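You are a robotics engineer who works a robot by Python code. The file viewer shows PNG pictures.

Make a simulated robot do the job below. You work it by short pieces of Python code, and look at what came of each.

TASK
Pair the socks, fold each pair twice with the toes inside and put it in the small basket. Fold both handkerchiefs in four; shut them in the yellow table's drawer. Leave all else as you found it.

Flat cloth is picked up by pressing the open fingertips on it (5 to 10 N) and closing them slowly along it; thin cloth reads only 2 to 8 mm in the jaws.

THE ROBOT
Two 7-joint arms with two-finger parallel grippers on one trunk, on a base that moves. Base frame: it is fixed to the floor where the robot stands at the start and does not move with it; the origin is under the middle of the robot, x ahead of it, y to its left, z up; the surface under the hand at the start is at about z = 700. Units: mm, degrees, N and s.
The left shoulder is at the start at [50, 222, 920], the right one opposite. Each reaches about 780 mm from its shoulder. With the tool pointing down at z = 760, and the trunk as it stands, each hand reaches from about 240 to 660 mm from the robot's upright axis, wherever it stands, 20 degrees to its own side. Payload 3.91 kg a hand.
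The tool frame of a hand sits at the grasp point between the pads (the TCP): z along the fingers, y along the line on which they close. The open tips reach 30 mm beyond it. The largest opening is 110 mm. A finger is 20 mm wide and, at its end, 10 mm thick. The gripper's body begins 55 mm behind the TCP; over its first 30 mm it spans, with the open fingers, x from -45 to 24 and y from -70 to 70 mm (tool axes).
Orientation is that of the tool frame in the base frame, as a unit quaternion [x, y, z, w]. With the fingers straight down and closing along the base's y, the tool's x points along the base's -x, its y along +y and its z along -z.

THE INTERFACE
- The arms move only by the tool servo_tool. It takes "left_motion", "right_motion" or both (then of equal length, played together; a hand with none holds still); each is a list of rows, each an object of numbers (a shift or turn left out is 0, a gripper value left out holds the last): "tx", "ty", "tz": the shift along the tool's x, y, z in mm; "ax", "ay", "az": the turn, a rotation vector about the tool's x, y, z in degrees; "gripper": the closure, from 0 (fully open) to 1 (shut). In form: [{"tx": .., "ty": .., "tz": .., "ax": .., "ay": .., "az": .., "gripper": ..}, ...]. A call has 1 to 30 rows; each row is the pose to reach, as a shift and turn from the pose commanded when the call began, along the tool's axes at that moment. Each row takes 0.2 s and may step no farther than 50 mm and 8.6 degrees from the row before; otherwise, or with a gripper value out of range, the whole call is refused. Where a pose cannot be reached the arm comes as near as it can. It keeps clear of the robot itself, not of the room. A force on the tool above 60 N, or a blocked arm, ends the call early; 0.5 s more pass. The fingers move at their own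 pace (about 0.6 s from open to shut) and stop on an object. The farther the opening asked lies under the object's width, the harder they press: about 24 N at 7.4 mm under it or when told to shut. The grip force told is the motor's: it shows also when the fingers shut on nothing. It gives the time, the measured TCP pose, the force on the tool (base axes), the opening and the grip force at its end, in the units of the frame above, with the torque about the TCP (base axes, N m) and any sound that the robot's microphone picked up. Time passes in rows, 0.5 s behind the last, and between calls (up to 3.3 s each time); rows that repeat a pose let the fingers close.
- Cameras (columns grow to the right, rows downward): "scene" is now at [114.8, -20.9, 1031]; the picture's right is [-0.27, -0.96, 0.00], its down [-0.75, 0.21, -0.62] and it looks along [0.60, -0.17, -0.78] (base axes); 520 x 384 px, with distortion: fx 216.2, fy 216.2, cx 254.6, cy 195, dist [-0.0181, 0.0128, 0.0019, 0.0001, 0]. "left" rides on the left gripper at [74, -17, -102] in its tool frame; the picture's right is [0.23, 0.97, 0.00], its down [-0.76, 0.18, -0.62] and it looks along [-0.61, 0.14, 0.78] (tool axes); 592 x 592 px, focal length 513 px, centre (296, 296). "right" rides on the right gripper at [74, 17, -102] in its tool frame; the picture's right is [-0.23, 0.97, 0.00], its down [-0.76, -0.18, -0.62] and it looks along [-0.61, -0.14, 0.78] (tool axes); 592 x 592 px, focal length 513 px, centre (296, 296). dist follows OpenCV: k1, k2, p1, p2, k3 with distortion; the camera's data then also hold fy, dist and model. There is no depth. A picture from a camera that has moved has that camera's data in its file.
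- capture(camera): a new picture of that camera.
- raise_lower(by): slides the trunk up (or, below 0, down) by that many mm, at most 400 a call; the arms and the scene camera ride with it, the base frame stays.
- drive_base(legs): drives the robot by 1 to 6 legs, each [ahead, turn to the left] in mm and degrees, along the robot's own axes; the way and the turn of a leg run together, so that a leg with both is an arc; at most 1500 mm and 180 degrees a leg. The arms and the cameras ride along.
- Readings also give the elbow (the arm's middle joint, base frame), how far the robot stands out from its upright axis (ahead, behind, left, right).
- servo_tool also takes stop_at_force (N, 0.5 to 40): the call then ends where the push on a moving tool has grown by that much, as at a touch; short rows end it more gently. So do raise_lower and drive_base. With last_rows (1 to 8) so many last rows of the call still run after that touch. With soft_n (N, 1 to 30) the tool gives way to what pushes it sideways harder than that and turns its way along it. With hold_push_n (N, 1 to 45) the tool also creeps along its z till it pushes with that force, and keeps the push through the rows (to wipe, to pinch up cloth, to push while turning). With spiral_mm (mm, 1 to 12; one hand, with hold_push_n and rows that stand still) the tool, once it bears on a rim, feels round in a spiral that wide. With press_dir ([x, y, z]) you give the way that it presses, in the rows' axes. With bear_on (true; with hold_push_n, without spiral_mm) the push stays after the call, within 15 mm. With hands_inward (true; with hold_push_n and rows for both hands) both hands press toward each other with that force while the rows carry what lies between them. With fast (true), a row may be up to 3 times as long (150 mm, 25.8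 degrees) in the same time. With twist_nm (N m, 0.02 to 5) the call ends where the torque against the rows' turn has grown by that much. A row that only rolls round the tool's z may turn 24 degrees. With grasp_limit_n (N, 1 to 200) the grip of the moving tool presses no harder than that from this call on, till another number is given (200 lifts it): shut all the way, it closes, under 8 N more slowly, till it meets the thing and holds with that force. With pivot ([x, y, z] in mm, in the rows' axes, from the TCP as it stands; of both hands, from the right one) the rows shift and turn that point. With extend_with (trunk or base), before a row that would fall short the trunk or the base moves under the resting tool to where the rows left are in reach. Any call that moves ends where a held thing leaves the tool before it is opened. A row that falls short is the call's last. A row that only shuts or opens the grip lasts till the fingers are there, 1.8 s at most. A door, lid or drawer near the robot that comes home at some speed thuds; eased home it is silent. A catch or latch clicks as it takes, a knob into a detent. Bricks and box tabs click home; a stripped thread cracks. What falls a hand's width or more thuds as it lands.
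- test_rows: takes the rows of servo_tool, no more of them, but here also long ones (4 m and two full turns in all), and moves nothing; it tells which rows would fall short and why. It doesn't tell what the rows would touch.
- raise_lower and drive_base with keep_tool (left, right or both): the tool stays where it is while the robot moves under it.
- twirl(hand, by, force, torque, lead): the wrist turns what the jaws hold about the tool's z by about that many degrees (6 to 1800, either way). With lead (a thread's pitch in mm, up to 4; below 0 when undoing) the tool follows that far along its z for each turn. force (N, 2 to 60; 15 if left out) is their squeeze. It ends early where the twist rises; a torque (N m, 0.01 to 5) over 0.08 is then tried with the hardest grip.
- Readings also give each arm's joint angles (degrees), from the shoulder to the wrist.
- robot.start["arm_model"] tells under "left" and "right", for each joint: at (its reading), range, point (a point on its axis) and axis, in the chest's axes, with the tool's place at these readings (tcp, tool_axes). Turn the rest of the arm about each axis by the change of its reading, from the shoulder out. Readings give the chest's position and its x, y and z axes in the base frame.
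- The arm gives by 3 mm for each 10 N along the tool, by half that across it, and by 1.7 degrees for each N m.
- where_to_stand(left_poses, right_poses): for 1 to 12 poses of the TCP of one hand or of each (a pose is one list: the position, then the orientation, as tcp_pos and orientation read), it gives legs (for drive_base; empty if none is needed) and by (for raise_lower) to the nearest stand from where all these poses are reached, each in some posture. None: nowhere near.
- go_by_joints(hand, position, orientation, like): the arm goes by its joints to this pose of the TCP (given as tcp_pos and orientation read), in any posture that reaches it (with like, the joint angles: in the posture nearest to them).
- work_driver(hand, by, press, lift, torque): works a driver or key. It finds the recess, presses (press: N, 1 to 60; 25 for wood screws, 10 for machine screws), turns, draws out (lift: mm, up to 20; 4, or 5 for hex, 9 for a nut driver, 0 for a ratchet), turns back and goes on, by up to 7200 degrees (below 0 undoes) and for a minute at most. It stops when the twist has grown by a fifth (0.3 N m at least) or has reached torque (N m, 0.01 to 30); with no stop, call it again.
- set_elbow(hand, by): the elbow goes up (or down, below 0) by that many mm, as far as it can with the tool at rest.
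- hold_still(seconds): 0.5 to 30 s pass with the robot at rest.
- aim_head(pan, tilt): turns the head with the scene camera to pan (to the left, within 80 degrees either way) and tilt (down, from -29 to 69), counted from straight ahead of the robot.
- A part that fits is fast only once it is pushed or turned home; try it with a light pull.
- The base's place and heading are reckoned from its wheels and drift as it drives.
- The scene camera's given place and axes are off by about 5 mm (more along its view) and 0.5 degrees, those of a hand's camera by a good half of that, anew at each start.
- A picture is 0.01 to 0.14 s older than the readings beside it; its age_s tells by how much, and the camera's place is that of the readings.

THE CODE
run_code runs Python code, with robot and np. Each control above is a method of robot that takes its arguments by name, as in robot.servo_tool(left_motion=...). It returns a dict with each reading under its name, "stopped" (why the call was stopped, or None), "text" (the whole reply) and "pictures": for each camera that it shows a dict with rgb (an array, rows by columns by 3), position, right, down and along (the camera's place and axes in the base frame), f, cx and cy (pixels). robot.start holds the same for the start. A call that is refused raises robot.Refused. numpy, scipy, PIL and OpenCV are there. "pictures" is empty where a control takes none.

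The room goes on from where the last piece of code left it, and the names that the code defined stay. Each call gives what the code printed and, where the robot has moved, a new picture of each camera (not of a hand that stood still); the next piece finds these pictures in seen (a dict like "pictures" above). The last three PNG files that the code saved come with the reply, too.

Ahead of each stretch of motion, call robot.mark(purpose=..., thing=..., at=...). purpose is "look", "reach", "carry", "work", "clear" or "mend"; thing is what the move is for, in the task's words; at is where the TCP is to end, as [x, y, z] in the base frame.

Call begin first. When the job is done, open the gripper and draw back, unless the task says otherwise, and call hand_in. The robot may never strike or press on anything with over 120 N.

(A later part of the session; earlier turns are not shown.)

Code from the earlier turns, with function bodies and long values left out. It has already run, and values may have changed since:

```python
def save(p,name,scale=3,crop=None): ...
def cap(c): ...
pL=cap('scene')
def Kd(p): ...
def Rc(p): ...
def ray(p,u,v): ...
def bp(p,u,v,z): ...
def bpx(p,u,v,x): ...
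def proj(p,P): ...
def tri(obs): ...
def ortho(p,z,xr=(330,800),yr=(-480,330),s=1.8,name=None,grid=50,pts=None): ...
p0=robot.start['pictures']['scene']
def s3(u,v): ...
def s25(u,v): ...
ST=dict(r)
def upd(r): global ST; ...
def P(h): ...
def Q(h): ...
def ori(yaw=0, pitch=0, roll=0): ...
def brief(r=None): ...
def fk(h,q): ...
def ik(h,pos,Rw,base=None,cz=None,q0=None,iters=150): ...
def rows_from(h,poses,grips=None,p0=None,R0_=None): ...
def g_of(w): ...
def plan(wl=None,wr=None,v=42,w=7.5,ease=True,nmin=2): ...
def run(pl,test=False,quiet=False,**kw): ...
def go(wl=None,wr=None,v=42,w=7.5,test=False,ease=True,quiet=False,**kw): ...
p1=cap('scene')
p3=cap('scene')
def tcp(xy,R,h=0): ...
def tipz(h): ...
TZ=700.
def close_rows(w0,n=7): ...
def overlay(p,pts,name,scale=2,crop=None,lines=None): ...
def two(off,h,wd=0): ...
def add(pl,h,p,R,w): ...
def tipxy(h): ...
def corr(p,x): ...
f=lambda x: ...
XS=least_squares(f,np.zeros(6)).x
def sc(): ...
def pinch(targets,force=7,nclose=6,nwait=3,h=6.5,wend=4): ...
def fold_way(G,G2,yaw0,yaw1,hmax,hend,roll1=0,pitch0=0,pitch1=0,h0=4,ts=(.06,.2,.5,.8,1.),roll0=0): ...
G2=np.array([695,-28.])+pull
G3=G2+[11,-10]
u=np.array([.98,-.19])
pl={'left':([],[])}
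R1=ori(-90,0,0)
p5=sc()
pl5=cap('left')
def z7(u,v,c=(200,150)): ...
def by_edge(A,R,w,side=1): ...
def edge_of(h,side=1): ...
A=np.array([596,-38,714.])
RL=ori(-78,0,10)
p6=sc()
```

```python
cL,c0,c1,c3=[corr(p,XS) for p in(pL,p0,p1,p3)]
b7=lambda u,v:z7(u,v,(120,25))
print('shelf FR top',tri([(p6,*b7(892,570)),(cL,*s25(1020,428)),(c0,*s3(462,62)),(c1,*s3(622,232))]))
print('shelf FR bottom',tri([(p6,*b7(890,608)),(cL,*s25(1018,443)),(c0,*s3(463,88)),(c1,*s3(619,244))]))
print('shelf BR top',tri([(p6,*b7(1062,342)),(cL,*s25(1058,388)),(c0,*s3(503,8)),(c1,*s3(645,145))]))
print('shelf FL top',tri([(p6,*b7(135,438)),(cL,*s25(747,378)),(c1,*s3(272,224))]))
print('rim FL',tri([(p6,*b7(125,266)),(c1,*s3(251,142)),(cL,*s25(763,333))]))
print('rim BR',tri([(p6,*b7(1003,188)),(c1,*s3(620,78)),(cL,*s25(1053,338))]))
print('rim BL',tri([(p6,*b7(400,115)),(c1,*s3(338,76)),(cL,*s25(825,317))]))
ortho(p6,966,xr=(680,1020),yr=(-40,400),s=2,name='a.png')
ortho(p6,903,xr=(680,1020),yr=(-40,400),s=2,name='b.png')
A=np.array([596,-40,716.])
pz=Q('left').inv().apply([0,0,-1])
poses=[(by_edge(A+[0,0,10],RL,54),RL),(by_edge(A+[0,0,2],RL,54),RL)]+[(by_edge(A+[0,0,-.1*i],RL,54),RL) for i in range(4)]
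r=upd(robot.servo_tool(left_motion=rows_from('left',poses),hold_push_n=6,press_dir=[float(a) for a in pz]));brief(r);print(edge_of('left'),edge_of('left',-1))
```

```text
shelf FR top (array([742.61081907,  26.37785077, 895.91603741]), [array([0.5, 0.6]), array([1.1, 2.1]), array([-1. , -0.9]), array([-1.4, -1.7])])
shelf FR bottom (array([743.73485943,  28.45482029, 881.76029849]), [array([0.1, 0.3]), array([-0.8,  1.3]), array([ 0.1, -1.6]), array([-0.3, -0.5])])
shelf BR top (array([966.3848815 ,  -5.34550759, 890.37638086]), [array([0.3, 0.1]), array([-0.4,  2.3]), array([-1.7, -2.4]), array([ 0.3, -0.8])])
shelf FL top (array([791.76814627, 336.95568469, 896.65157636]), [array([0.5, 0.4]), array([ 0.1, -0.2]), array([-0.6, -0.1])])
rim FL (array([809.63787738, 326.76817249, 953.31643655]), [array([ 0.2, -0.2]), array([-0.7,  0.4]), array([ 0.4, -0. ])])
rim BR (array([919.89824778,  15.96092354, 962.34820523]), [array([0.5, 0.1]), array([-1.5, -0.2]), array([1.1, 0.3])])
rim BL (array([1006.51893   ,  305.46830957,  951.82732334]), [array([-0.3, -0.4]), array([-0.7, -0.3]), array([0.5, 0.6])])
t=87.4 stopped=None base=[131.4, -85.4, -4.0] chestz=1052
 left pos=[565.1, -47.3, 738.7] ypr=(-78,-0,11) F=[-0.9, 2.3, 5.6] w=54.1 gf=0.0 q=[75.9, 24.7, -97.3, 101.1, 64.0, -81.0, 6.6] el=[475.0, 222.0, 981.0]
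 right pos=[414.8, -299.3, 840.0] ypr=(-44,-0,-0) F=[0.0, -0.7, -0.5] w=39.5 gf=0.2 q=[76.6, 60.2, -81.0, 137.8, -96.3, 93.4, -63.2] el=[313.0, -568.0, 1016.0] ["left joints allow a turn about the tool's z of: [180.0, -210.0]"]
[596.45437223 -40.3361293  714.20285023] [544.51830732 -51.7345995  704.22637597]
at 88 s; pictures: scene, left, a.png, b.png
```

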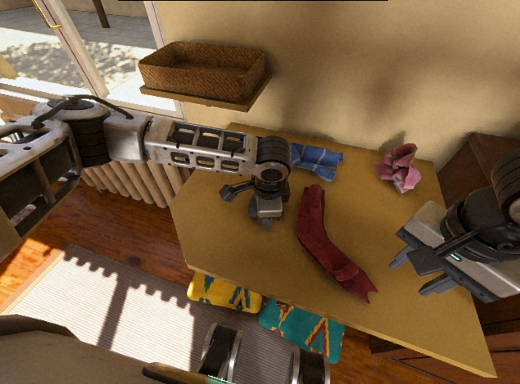

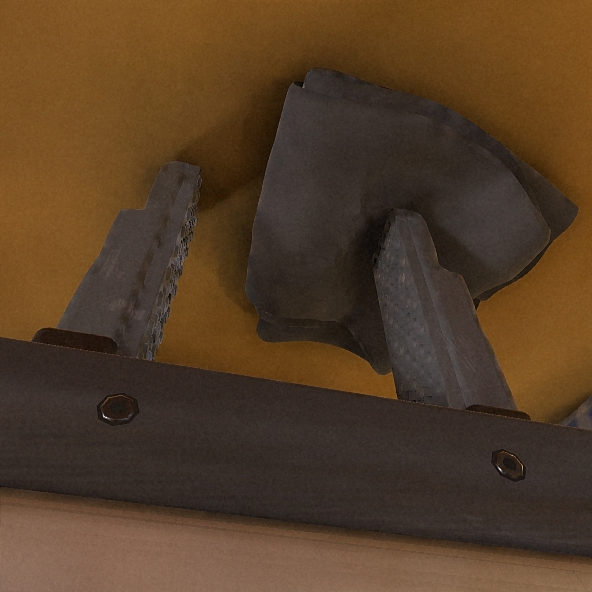

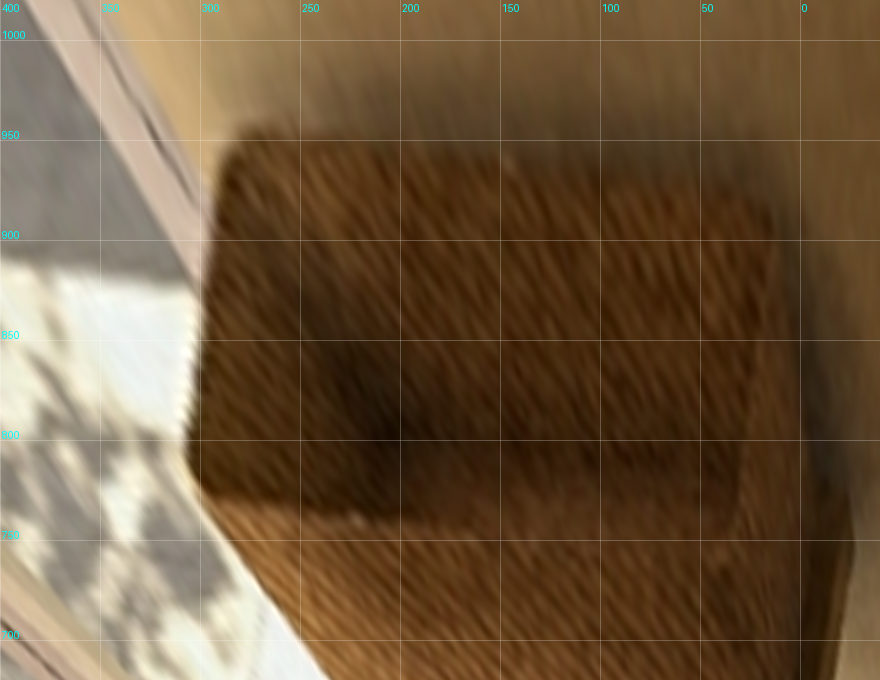

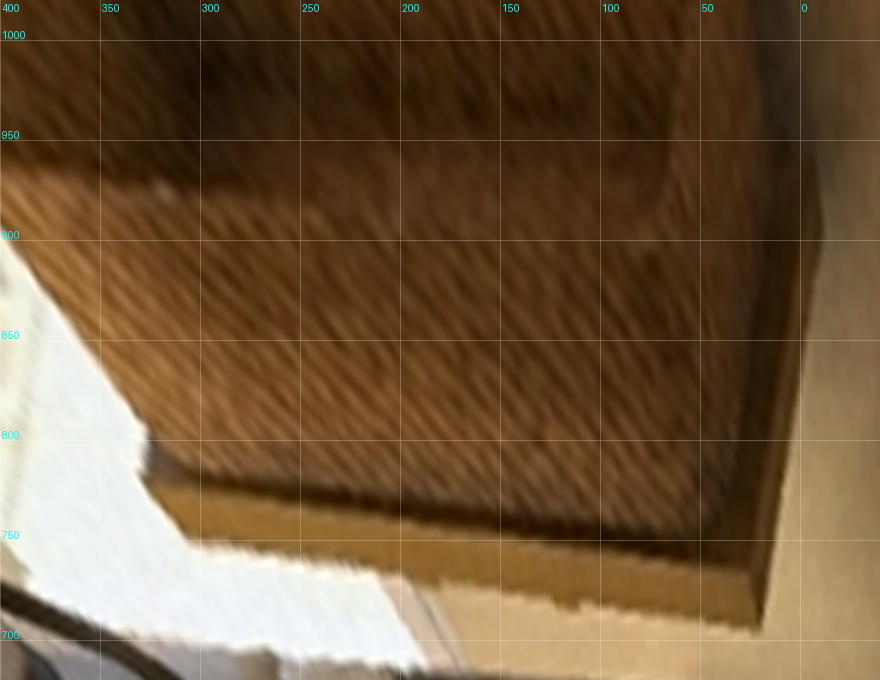

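```python
def scoop(h,yaw,A,w0,wend,side=1,th_max=36,nst=9,press=1.5,gap=1.0,pitch=0):
    A=np.array(A,float);pl={h:([],[])};hh=A[2]-TZ-gap+1.5
    ws=np.geomspace(w0+10,wend+10,nst+1)[1:]-10
    for w in ws:
        th=min(th_max,np.degrees(np.arcsin(min(1,hh/(w+10)))));R=ori(yaw,pitch,side*th)
        add(pl,h,by_edge(A-[0,0,press],R,w,side),R,w)
    for i in range(3): add(pl,h,by_edge(A-[0,0,press-.3*i],R,wend-2-i*.5,side),R,0)
    add(pl,h,pl[h][0][-1][0],R,0)
    return run(pl),R
r,RL=scoop('left',-78,edge_of('left'),54,19)
print(edge_of('left'),edge_of('left',-1));save(cap('left'),'a.png',1.5)
```

```text
t=90.5 stopped=None base=[131.4, -85.4, -4.0] chestz=1052
 left pos=[574.6, -45.7, 736.4] ypr=(-78,1,31) F=[-0.3, 0.0, 8.8] w=12.3 gf=22.5 q=[75.3, 23.2, -104.0, 108.2, 40.7, -84.7, 20.1] el=[476.0, 215.0, 976.0]
 right pos=[414.7, -299.5, 840.2] ypr=(-44,-0,-0) F=[-0.3, -1.0, -0.9] w=39.5 gf=0.0 q=[76.6, 60.2, -81.0, 137.9, -96.3, 93.4, -63.2] el=[313.0, -568.0, 1017.0] ["left joints allow a turn about the tool's z of: [220.0, -220.0]"]
[594.78030514 -41.76036867 713.70513077] [584.43279712 -44.00859927 707.44697314]
at 91 s; pictures: scene, left, a.png
```

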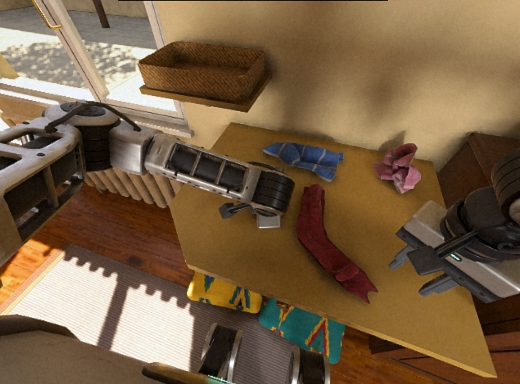

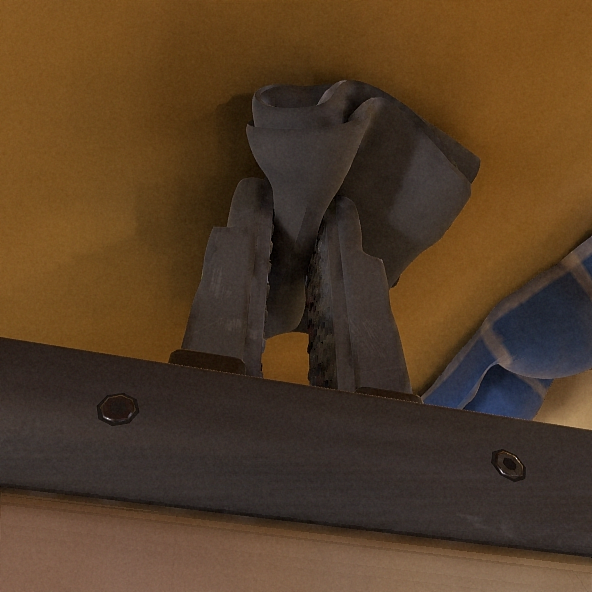

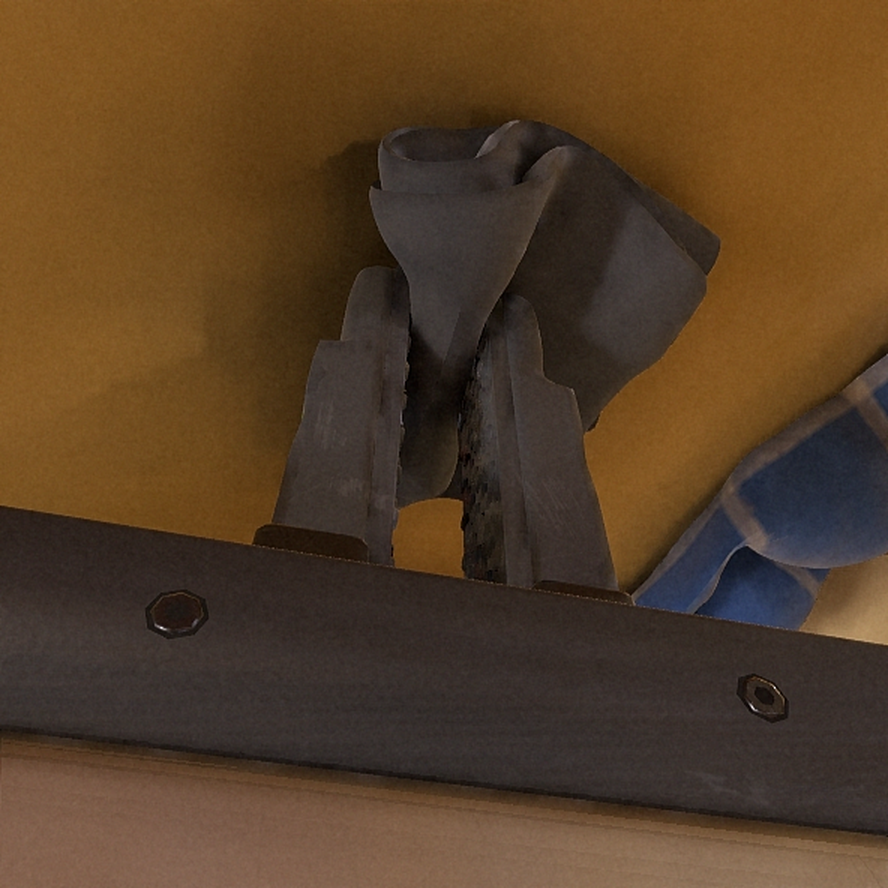

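```python
RB=ori(-99,0,30)
for b in([131,-85,-4],[156,-89,-12],[166,-90,-12]):
  for cz in(1052,1110):
    print(b,cz,[ik('left',by_edge(a,RB,12),RB,base=b,cz=cz)[:2] for a in([850,225,1045],[890,220,975],[852,226,917])])
```

```text
[131, -85, -4] 1052 [(array([108.,  27., -86.,  26.,  89., -80., -96.]), 0.0), (array([ 112.,  -20.,  -90.,    5.,   91.,  -94., -169.]), 382.6), (array([ 96.,  38., -91.,  46.,  90., -65., -87.]), 0.2)]
[131, -85, -4] 1110 [(array([102.,  35., -88.,  40.,  90., -73., -90.]), 0.3), (array([  95.,   15.,  -90.,    5.,   99.,  -67., -110.]), 27.7), (array([ 91.,  39., -94.,  47.,  91., -58., -86.]), 0.0)]
[156, -89, -12] 1052 [(array([110.,  53., -87.,  58.,  86., -83., -83.]), 0.0), (array([103.,  48., -90.,  49.,  88., -73., -86.]), 0.1), (array([ 99.,  60., -94.,  69.,  87., -66., -77.]), 0.0)]
[156, -89, -12] 1110 [(array([105.,  58., -90.,  65.,  87., -76., -79.]), 0.0), (array([ 98.,  51., -93.,  54.,  89., -65., -84.]), 0.3), (array([ 95.,  61., -98.,  70.,  87., -57., -76.]), 0.1)]
[166, -90, -12] 1052 [(array([111.,  55., -87.,  62.,  86., -84., -81.]), 0.0), (array([103.,  51., -91.,  54.,  88., -73., -84.]), 0.0), (array([100.,  62., -95.,  72.,  86., -66., -76.]), 0.0)]
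[166, -90, -12] 1110 [(array([106.,  60., -90.,  69.,  86., -76., -78.]), 0.0), (array([ 98.,  54., -94.,  58.,  88., -65., -82.]), 0.1), (array([ 95.,  63., -99.,  73.,  86., -57., -74.]), 0.0)]
at 91 s; pictures: none, as the robot has not moved
```

```python
A0=edge_of('left');wg=12
robot.mark(purpose="carry",thing="folded grey pair to the small basket",at=list(map(float,by_edge([852,226,917],RB,wg))))
R1=ori(-91,0,30)
go([(by_edge(A0+[6,2,40],RL,wg),RL,0),(by_edge([610,60,900],ori(-84,0,30),wg),ori(-84,0,30),0),(by_edge([650,205,1045],R1,wg),R1,0)],v=36)
upd(robot.drive_base(legs=[[25,-8]]));brief();print(edge_of('left'))
p7=sc();save(p7,'a.png',5,crop=(100,0,330,180))
```

```text
t=93.7 stopped=None base=[131.4, -85.4, -4.0] chestz=1053
 left pos=[634.7, 204.5, 1064.7] ypr=(-91,-1,29) F=[0.2, 0.2, -3.4] w=11.0 gf=19.4 q=[109.6, 64.2, -79.7, 103.9, 84.8, -93.9, -48.5] el=[354.0, 384.0, 1105.0]
 right pos=[415.2, -299.3, 840.0] ypr=(-44,-0,-0) F=[0.2, -1.3, -0.7] w=39.5 gf=0.0 q=[76.5, 60.2, -81.1, 137.8, -96.5, 93.3, -63.2] el=[313.0, -568.0, 1017.0] ["left joints allow a turn about the tool's z of: [120.0, -220.0]"]
t=94.9 stopped=None base=[158.5, -84.9, -12.1] chestz=1053
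 left pos=[695.0, 126.5, 1064.6] ypr=(-99,-0,29) F=[1.0, -0.2, -1.4] w=11.0 gf=19.0 q=[109.5, 64.3, -79.6, 104.0, 84.9, -93.7, -48.7] el=[443.0, 345.0, 1105.0]
 right pos=[405.7, -340.3, 840.2] ypr=(-52,0,-0) F=[-0.9, 0.6, 0.0] w=39.5 gf=0.1 q=[76.5, 60.3, -81.1, 138.0, -96.5, 93.3, -62.7] el=[267.0, -592.0, 1017.0] 
[ 714.25419761  123.56575003 1041.12839904]
at 95 s; pictures: scene, right, left, a.png
```

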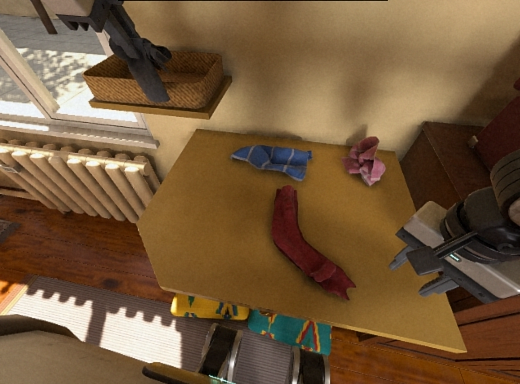

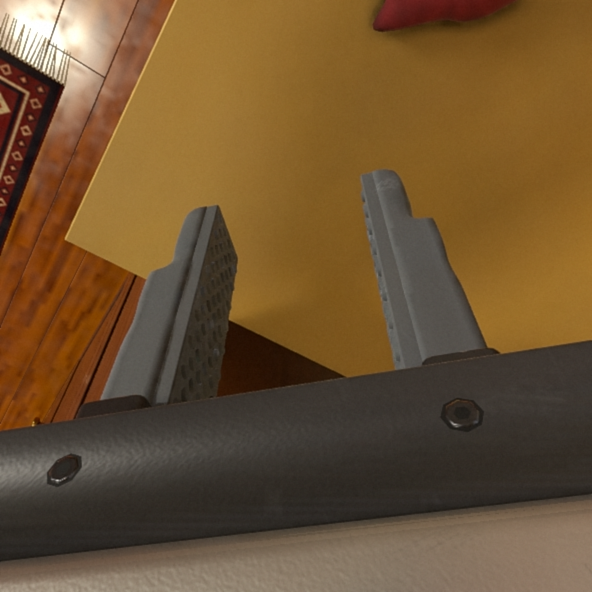

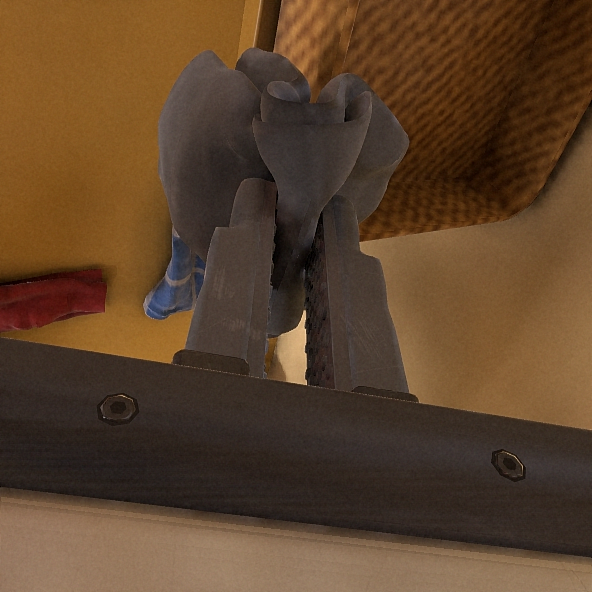

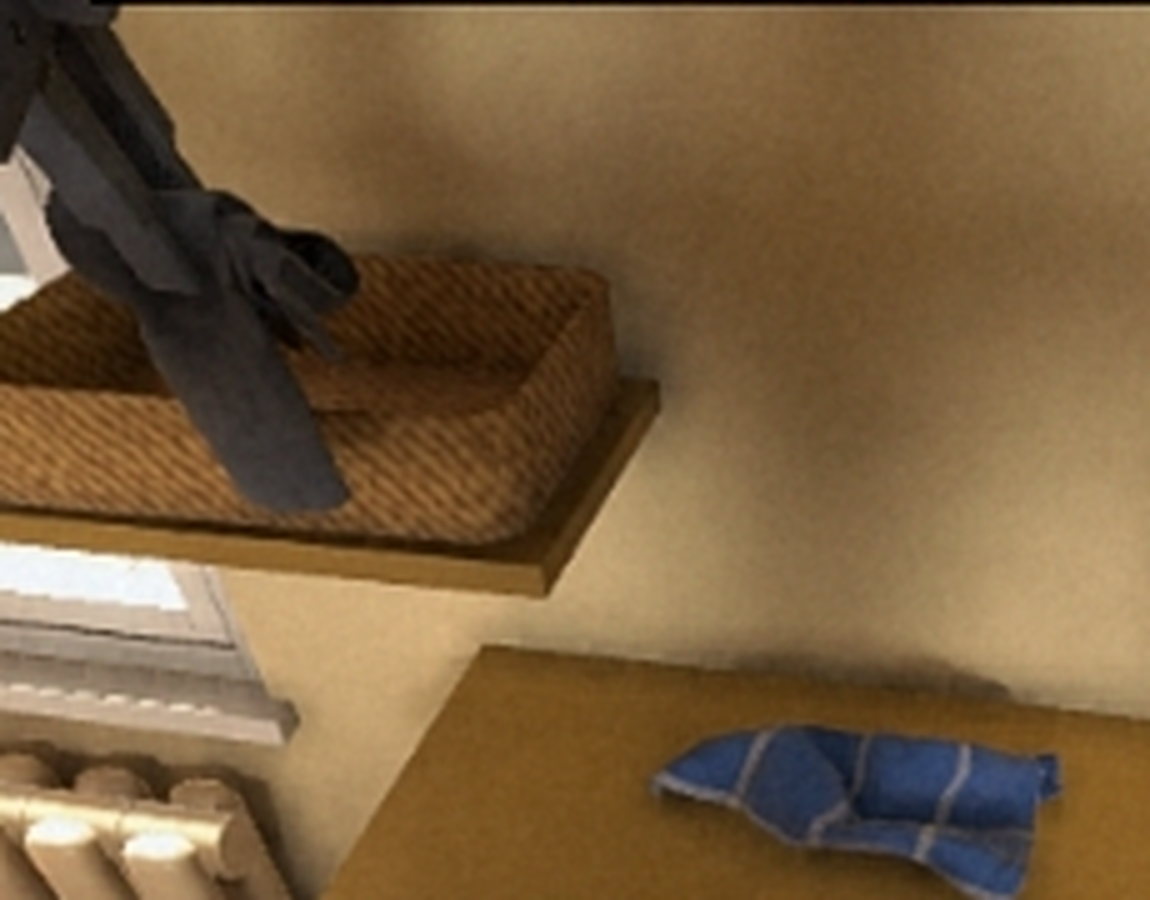

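```python
pl7=cap('left')
print('cuff tip',tri([(pl7,208,52),(p7,100+255/5,500/5)]),tri([(pl7,165,215),(p7,100+345/5,497/5)]))
print('rim BR',tri([(pl7,520,214),(p7,100+603/5,278/5),(p6,*b7(1003,188))]))
ortho(p7,958,xr=(680,1020),yr=(-40,400),s=2,name='a.png')
RB2=ori(-99,0,36);RB=ori(-99,0,27)
W=[(by_edge([760,170,1068],ori(-99,0,32),wg),ori(-99,0,32),0),(by_edge([880,222,1060],RB2,wg),RB2,0),(by_edge([920,218,985],RB2,wg),RB2,0)]
print([ik('left',a[0],a[1])[:2] for a in W]);r=go(W,test=True)
```

```text
cuff tip (array([723.03763503, 137.74168594, 937.44898916]), [array([-1.9, -2. ]), array([ 0.3, -0.3])]) (array([690.85319835,  81.73397985, 957.96715768]), [array([-7. , -6.2]), array([ 1.2, -1.6])])
rim BR (array([946.19717787,  18.05563379, 955.87589968]), [array([-4.2, -4. ]), array([-0.6, -1.1]), array([ 1.1, -0.5])])
[(array([110.,  64., -79.,  91.,  83., -92., -61.]), 0.0), (array([107.,  51., -80.,  54.,  81., -79., -84.]), 0.1), (array([ 99.,  46., -82.,  45.,  83., -69., -88.]), 0.1)]
9 rows: every row is in reach
at 96 s; pictures: scene, a.png
```

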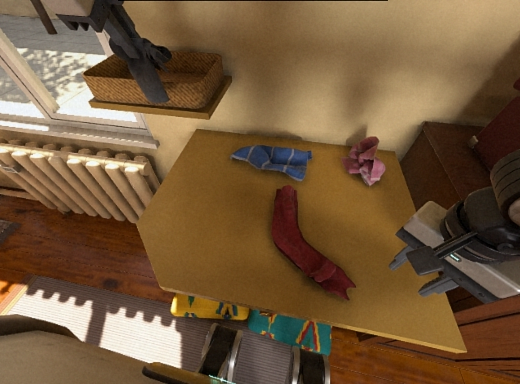

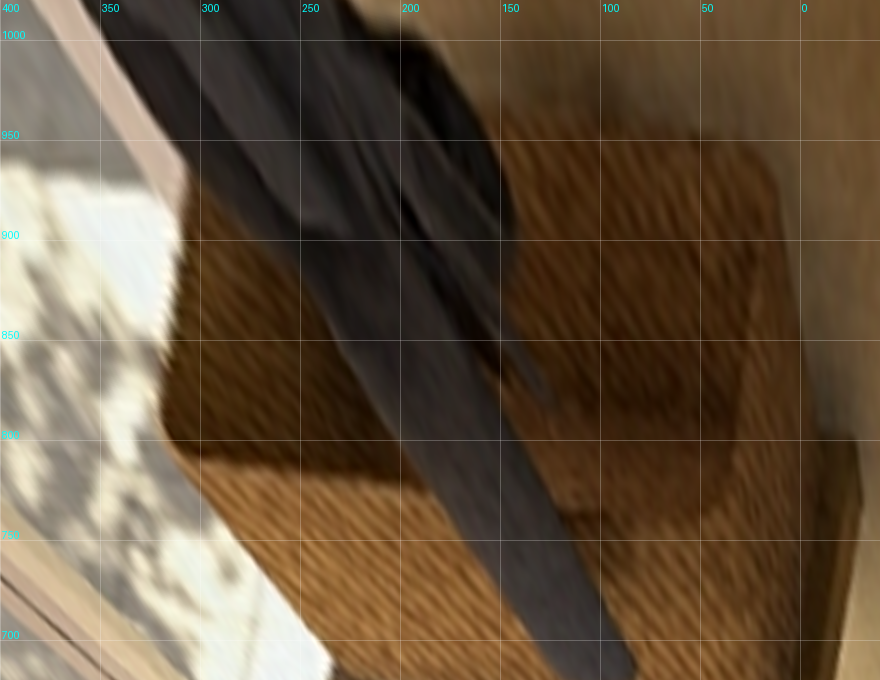

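```python
R1=ori(-99,0,31)
W=[(by_edge([722,140,1088],R1,wg),R1,0),(by_edge([860,215,1085],RB2,wg),RB2,0),(by_edge([918,222,1040],RB2,wg),RB2,0),(by_edge([920,222,1003],RB2,wg),RB2,0)]
go(W,v=30);print(edge_of('left'))
p8=sc();save(p8,'a.png',7,crop=(70,0,240,130))
```

```text
t=99.0 stopped=None base=[158.6, -85.0, -12.1] chestz=1053
 left pos=[897.6, 224.9, 1024.2] ypr=(-99,-0,36) F=[1.6, 0.8, -1.4] w=11.0 gf=18.8 q=[99.2, 44.3, -76.8, 41.5, 79.8, -72.0, -90.7] el=[513.0, 263.0, 1093.0]
 right pos=[406.0, -340.5, 840.2] ypr=(-52,0,-0) F=[-0.8, 1.1, 0.4] w=39.5 gf=0.0 q=[76.5, 60.3, -81.1, 137.9, -96.5, 93.3, -62.7] el=[267.0, -592.0, 1017.0] ["left joints allow a turn about the tool's z of: [80.0, -260.0]"]
[ 919.32833968  221.49200921 1003.06910192]
at 99 s; pictures: scene, left, a.png
```

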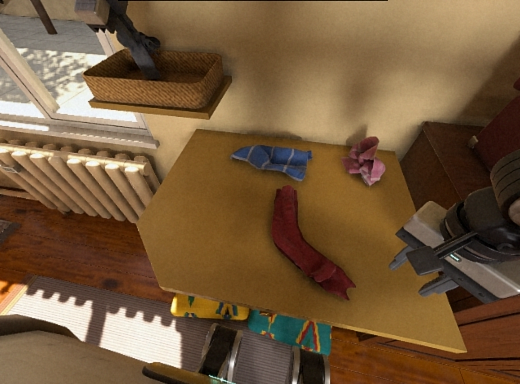

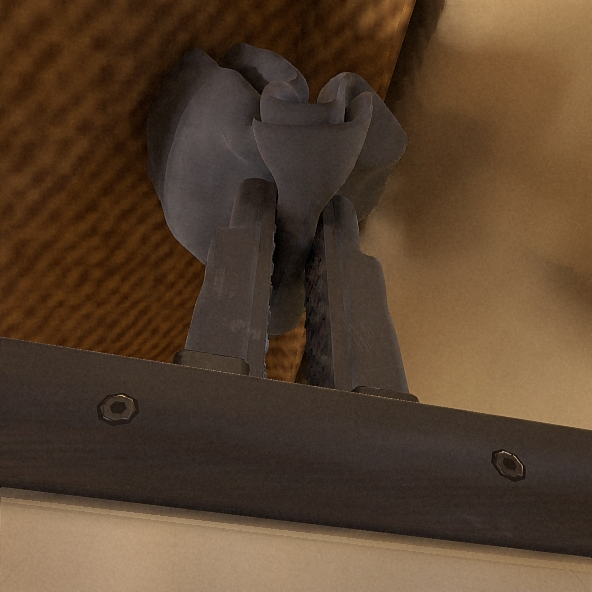

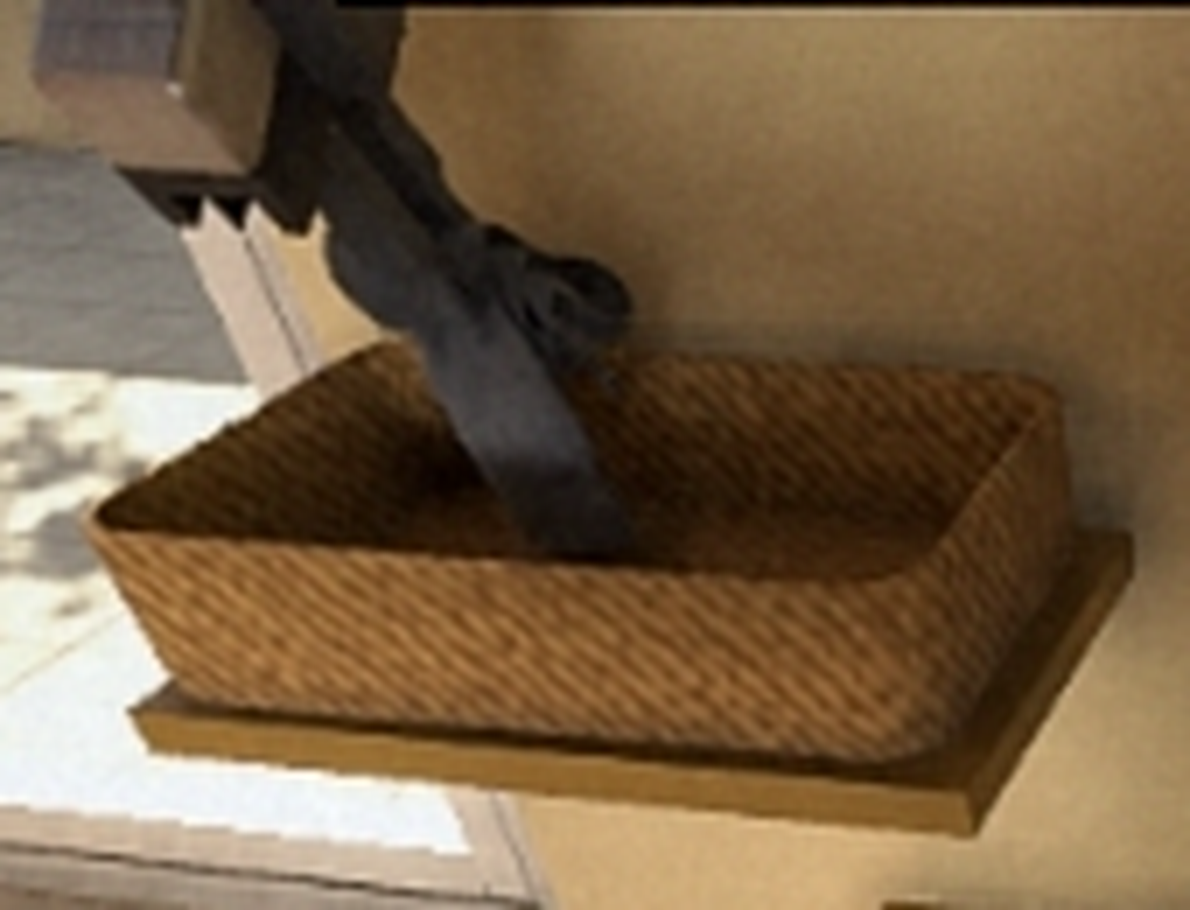

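```python
def wp(A,roll,w=0,yaw=-99,wg_=None): 
    R=ori(yaw,0,roll);return (by_edge(A,R,wg_ if wg_ is not None else (w or wg)),R,w)
W=[wp([893,226,998],35),wp([866,230,975],31),wp([851,232,945],25),wp([848,232,924],22)]
go(W,v=14);print(edge_of('left'))
p8=sc();save(p8,'a.png',7,crop=(70,0,240,130))
```

```text
t=102.1 stopped=None base=[158.6, -85.0, -12.1] chestz=1053
 left pos=[831.9, 235.0, 950.7] ypr=(-99,0,23) F=[0.0, -0.2, 3.0] w=11.0 gf=20.1 q=[94.1, 55.3, -81.3, 60.3, 82.9, -79.1, -82.1] el=[484.0, 309.0, 1069.0]
 right pos=[405.8, -340.6, 840.2] ypr=(-52,0,-0) F=[-0.7, 1.2, 0.5] w=39.5 gf=0.2 q=[76.4, 60.3, -81.1, 137.9, -96.6, 93.3, -62.7] el=[267.0, -592.0, 1017.0] ["left joints allow a turn about the tool's z of: [90.0, -250.0]"]
[848.36891799 232.39905249 925.16062232]
at 102 s; pictures: scene, left, a.png
```

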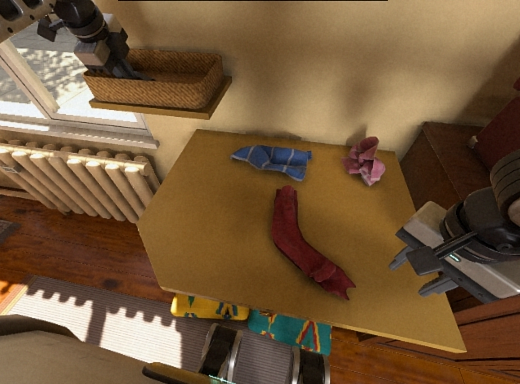

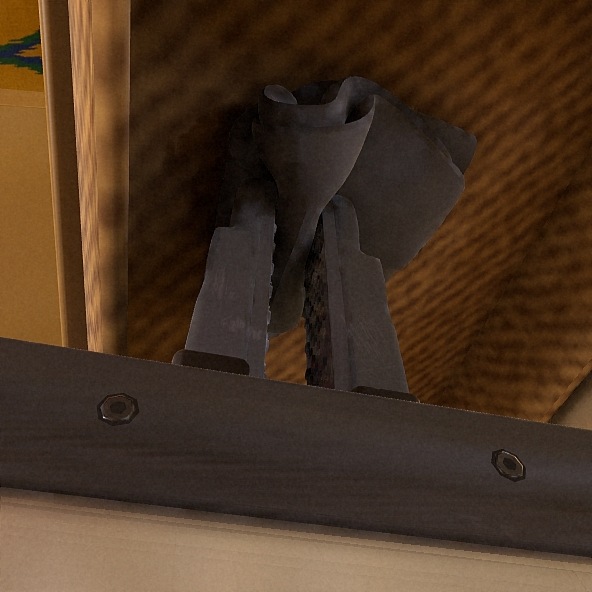

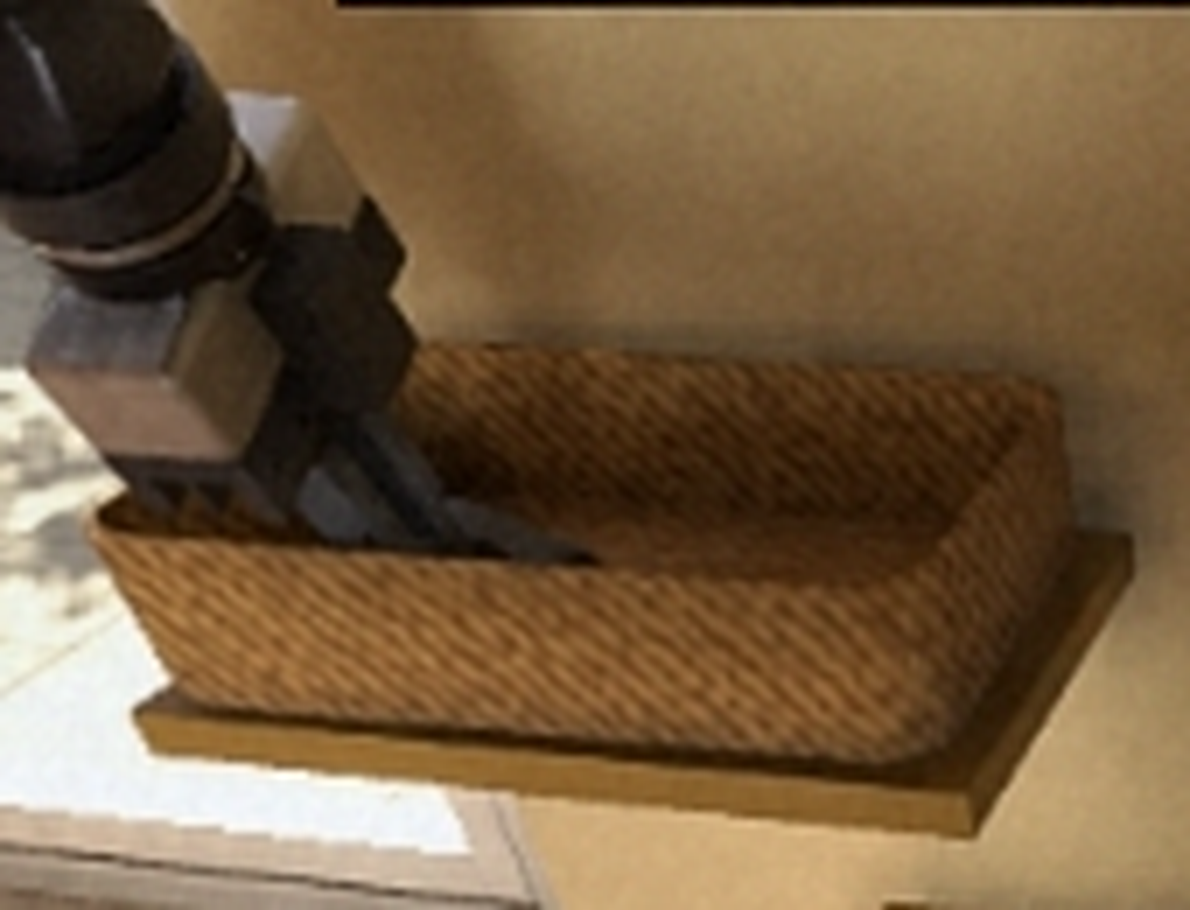

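```python
robot.mark(purpose="clear",thing="folded grey pair in the small basket",at=[800,200,1040])
pl={'left':([],[])}
for A_,ro,w in(([851,232,924],22,19),([853,232,925],22,25),([849,232,934],20,26),([842,233,948],18,26),([835,234,968],16,26),([830,232,995],14,30),([830,228,1012],12,36)):
    add(pl,'left',*wp(A_,ro,w))
run(pl)
p9=cap('left');ortho(p9,915,xr=(740,990),yr=(20,330),s=3.4,name='a.png',grid=20)
save(sc(),'b.png',7,crop=(70,0,240,130))
```

```text
t=104.2 stopped=None base=[158.6, -85.0, -12.1] chestz=1053
 left pos=[806.8, 231.1, 1036.2] ypr=(-99,0,11) F=[1.5, 1.6, -1.7] w=36.2 gf=0.1 q=[105.4, 45.9, -80.3, 45.7, 82.6, -100.9, -87.9] el=[504.0, 271.0, 1115.0]
 right pos=[406.0, -340.4, 840.2] ypr=(-52,0,-0) F=[-1.1, 1.0, 0.5] w=39.5 gf=0.0 q=[76.4, 60.2, -81.1, 137.9, -96.6, 93.3, -62.7] el=[267.0, -592.0, 1017.0] ["left joints allow a turn about the tool's z of: [80.0, -260.0]"]
at 104 s; pictures: scene, left, a.png, b.png
```

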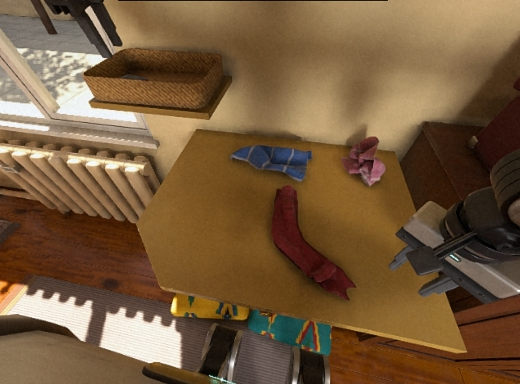

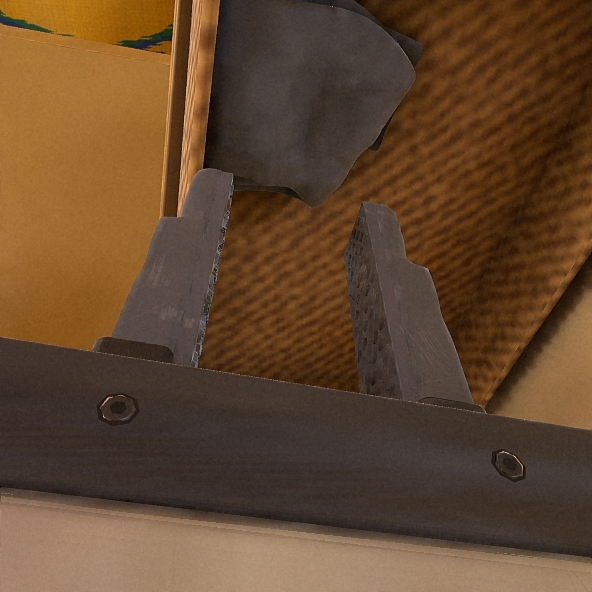

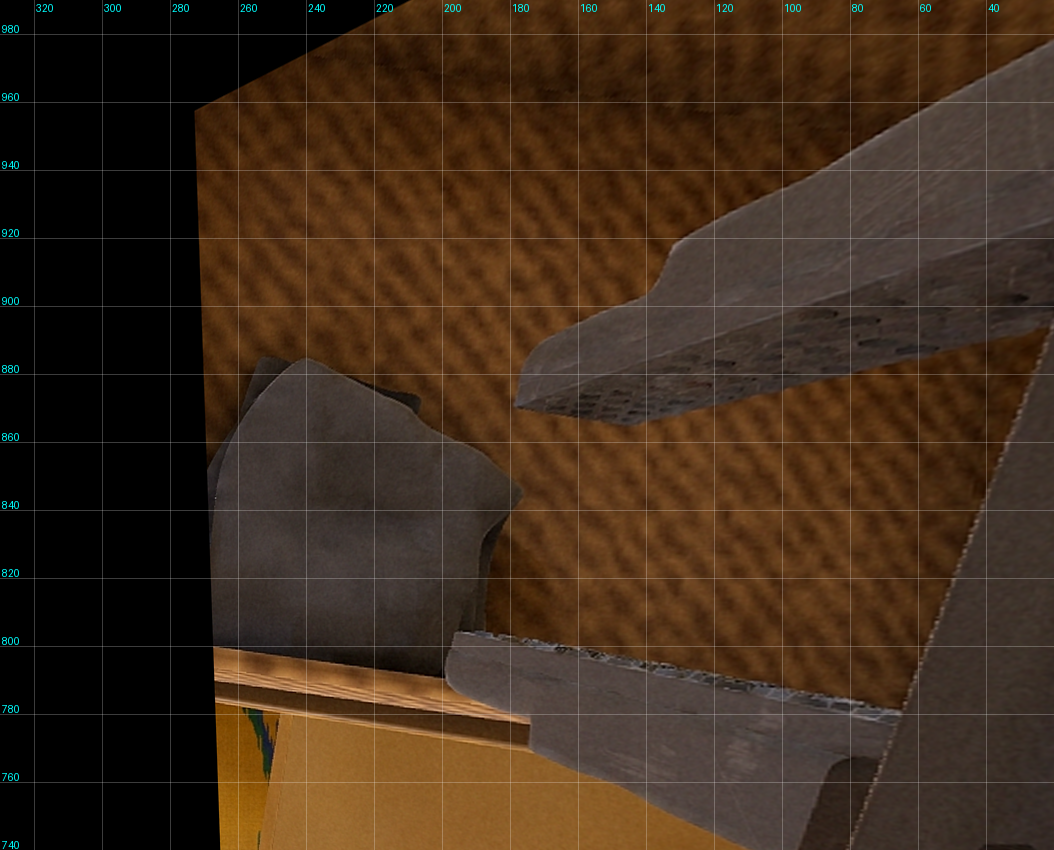

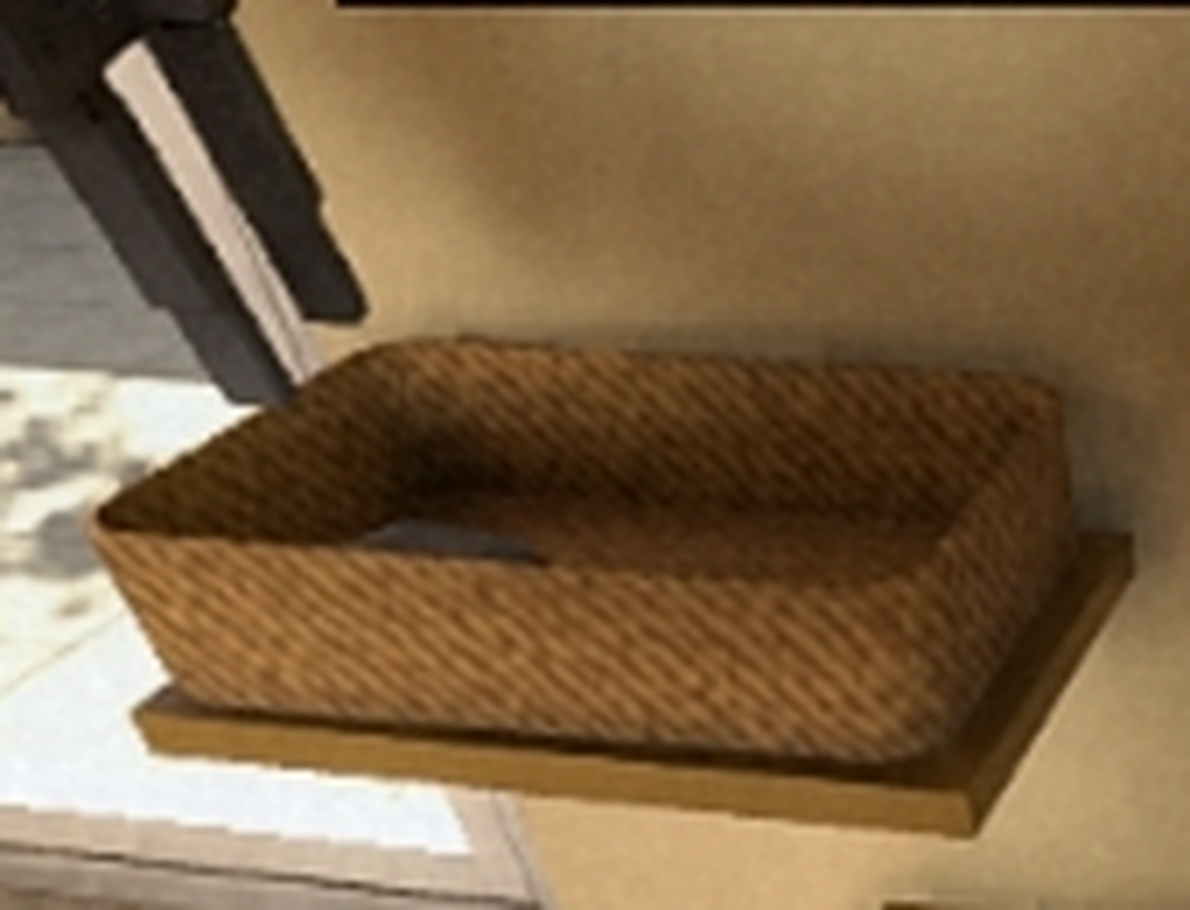

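```python
ortho(sc(),704,xr=(380,740),yr=(-340,-80),s=3,name='b.png',grid=20)
RR=ori(-44,0,0);df=np.array([.695,.719]);gR=np.array([459,-236.])
robot.mark(purpose="reach",thing="toes of the red pair",at=list(map(float,tcp(gR,RR,5))))
go(None,[(tcp(gR+[-6,-8],RR,60),RR,20),(tcp(gR,RR,34),RR,20)])
ortho(cap('right'),706,xr=(380,560),yr=(-320,-140),s=5,name='a.png',grid=20,pts=[gR])
```

```text
t=105.6 stopped=None base=[158.6, -85.0, -12.1] chestz=1053
 left pos=[807.0, 231.3, 1035.8] ypr=(-99,0,11) F=[0.7, 1.5, -1.5] w=36.2 gf=0.1 q=[105.4, 46.0, -80.3, 45.8, 82.6, -100.8, -87.8] el=[503.0, 271.0, 1115.0]
 right pos=[459.0, -235.7, 763.5] ypr=(-44,0,-0) F=[-0.5, -0.4, 1.0] w=19.5 gf=0.0 q=[69.6, 33.3, -89.5, 120.8, -110.1, 89.6, -60.3] el=[369.0, -509.0, 963.0] ["right joints allow a turn about the tool's z of: [240.0, -110.0]"]
at 106 s; pictures: scene, right, b.png, a.png
```

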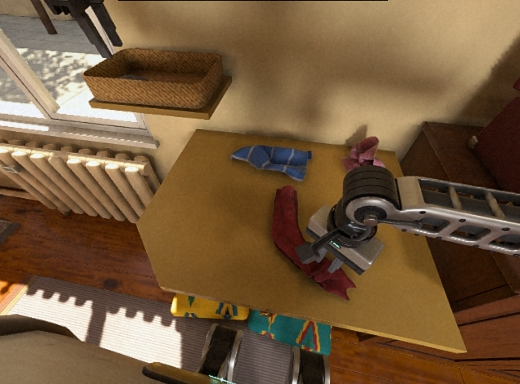

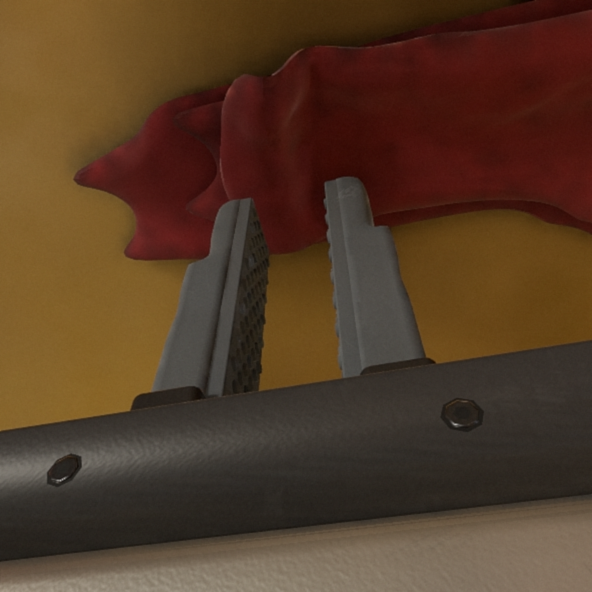

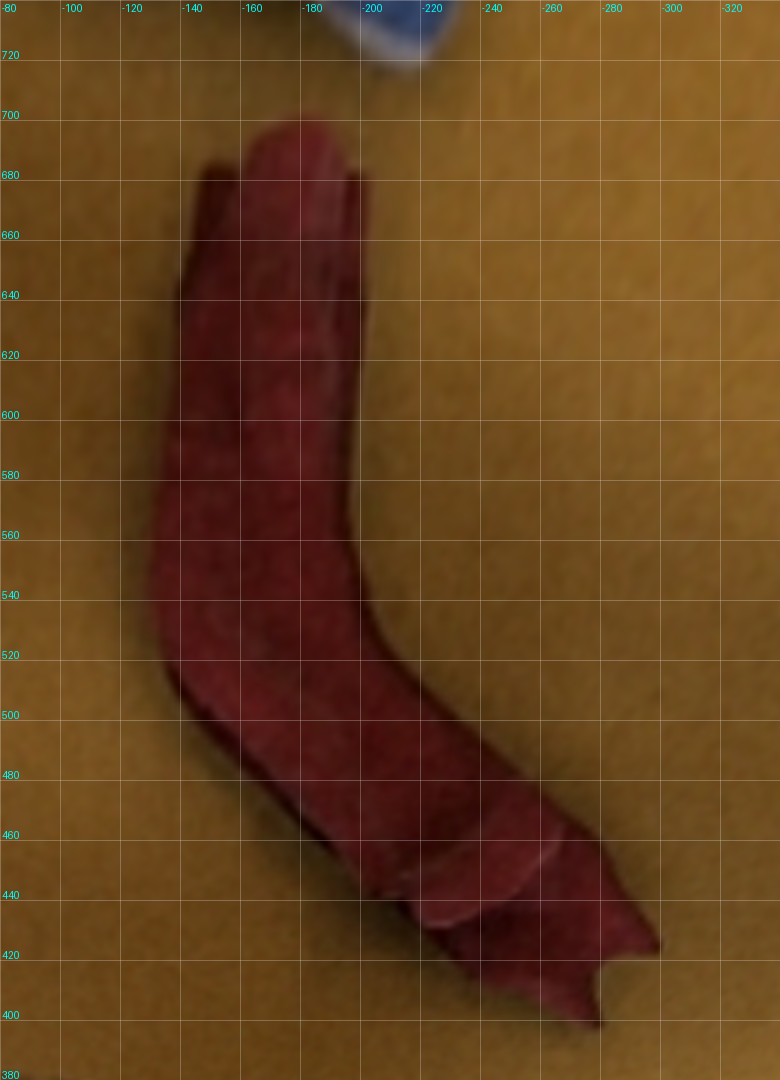

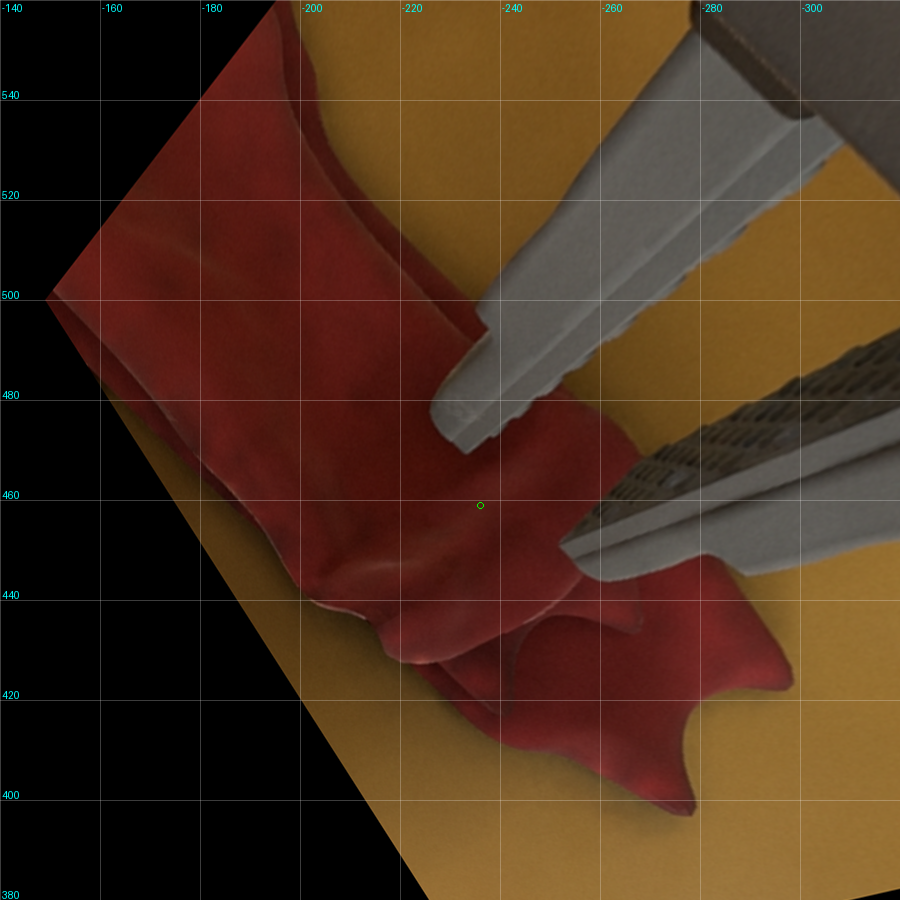

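```python
gR=np.array([449,-242.])
go(None,[(tcp(gR,RR,24),RR,41)],quiet=True)
r=pinch({'right':(gR,RR,41,1)},force=8,wend=7,nclose=5)
save(cap('right'),'c.png',1.2)
if ST['right_gripper_width']>5.5:
    G=tipxy('right');G2=np.array([596,-162.]);print(G)
    robot.mark(purpose="work",thing="first fold of the red pair",at=[596,-162,750])
    go(None,fold_way(G,G2,-44,-96,66,20,roll1=-15),v=16,w=6)
    ortho(cap('right'),712,xr=(480,730),yr=(-260,-60),s=4,name='a.png',grid=20)
    ortho(sc(),712,xr=(480,730),yr=(-260,-60),s=4,name='b.png',grid=20)
```

```text
t=109.2 stopped=None base=[158.6, -85.0, -12.1] chestz=1053
 left pos=[806.8, 231.5, 1036.6] ypr=(-99,0,12) F=[0.6, 1.8, -2.1] w=36.2 gf=0.1 q=[105.4, 45.8, -80.3, 45.5, 82.6, -100.8, -88.0] el=[504.0, 270.0, 1115.0]
 right pos=[461.0, -229.6, 733.8] ypr=(-44,0,-0) F=[-3.6, -2.7, 8.9] w=5.4 gf=23.9 q=[66.6, 31.6, -91.9, 117.6, -114.4, 87.0, -60.9] el=[369.0, -502.0, 948.0] ["right joints allow a turn about the tool's z of: [250.0, -120.0]"]
{'right': 703.8}
at 109 s; pictures: scene, right, c.png
```

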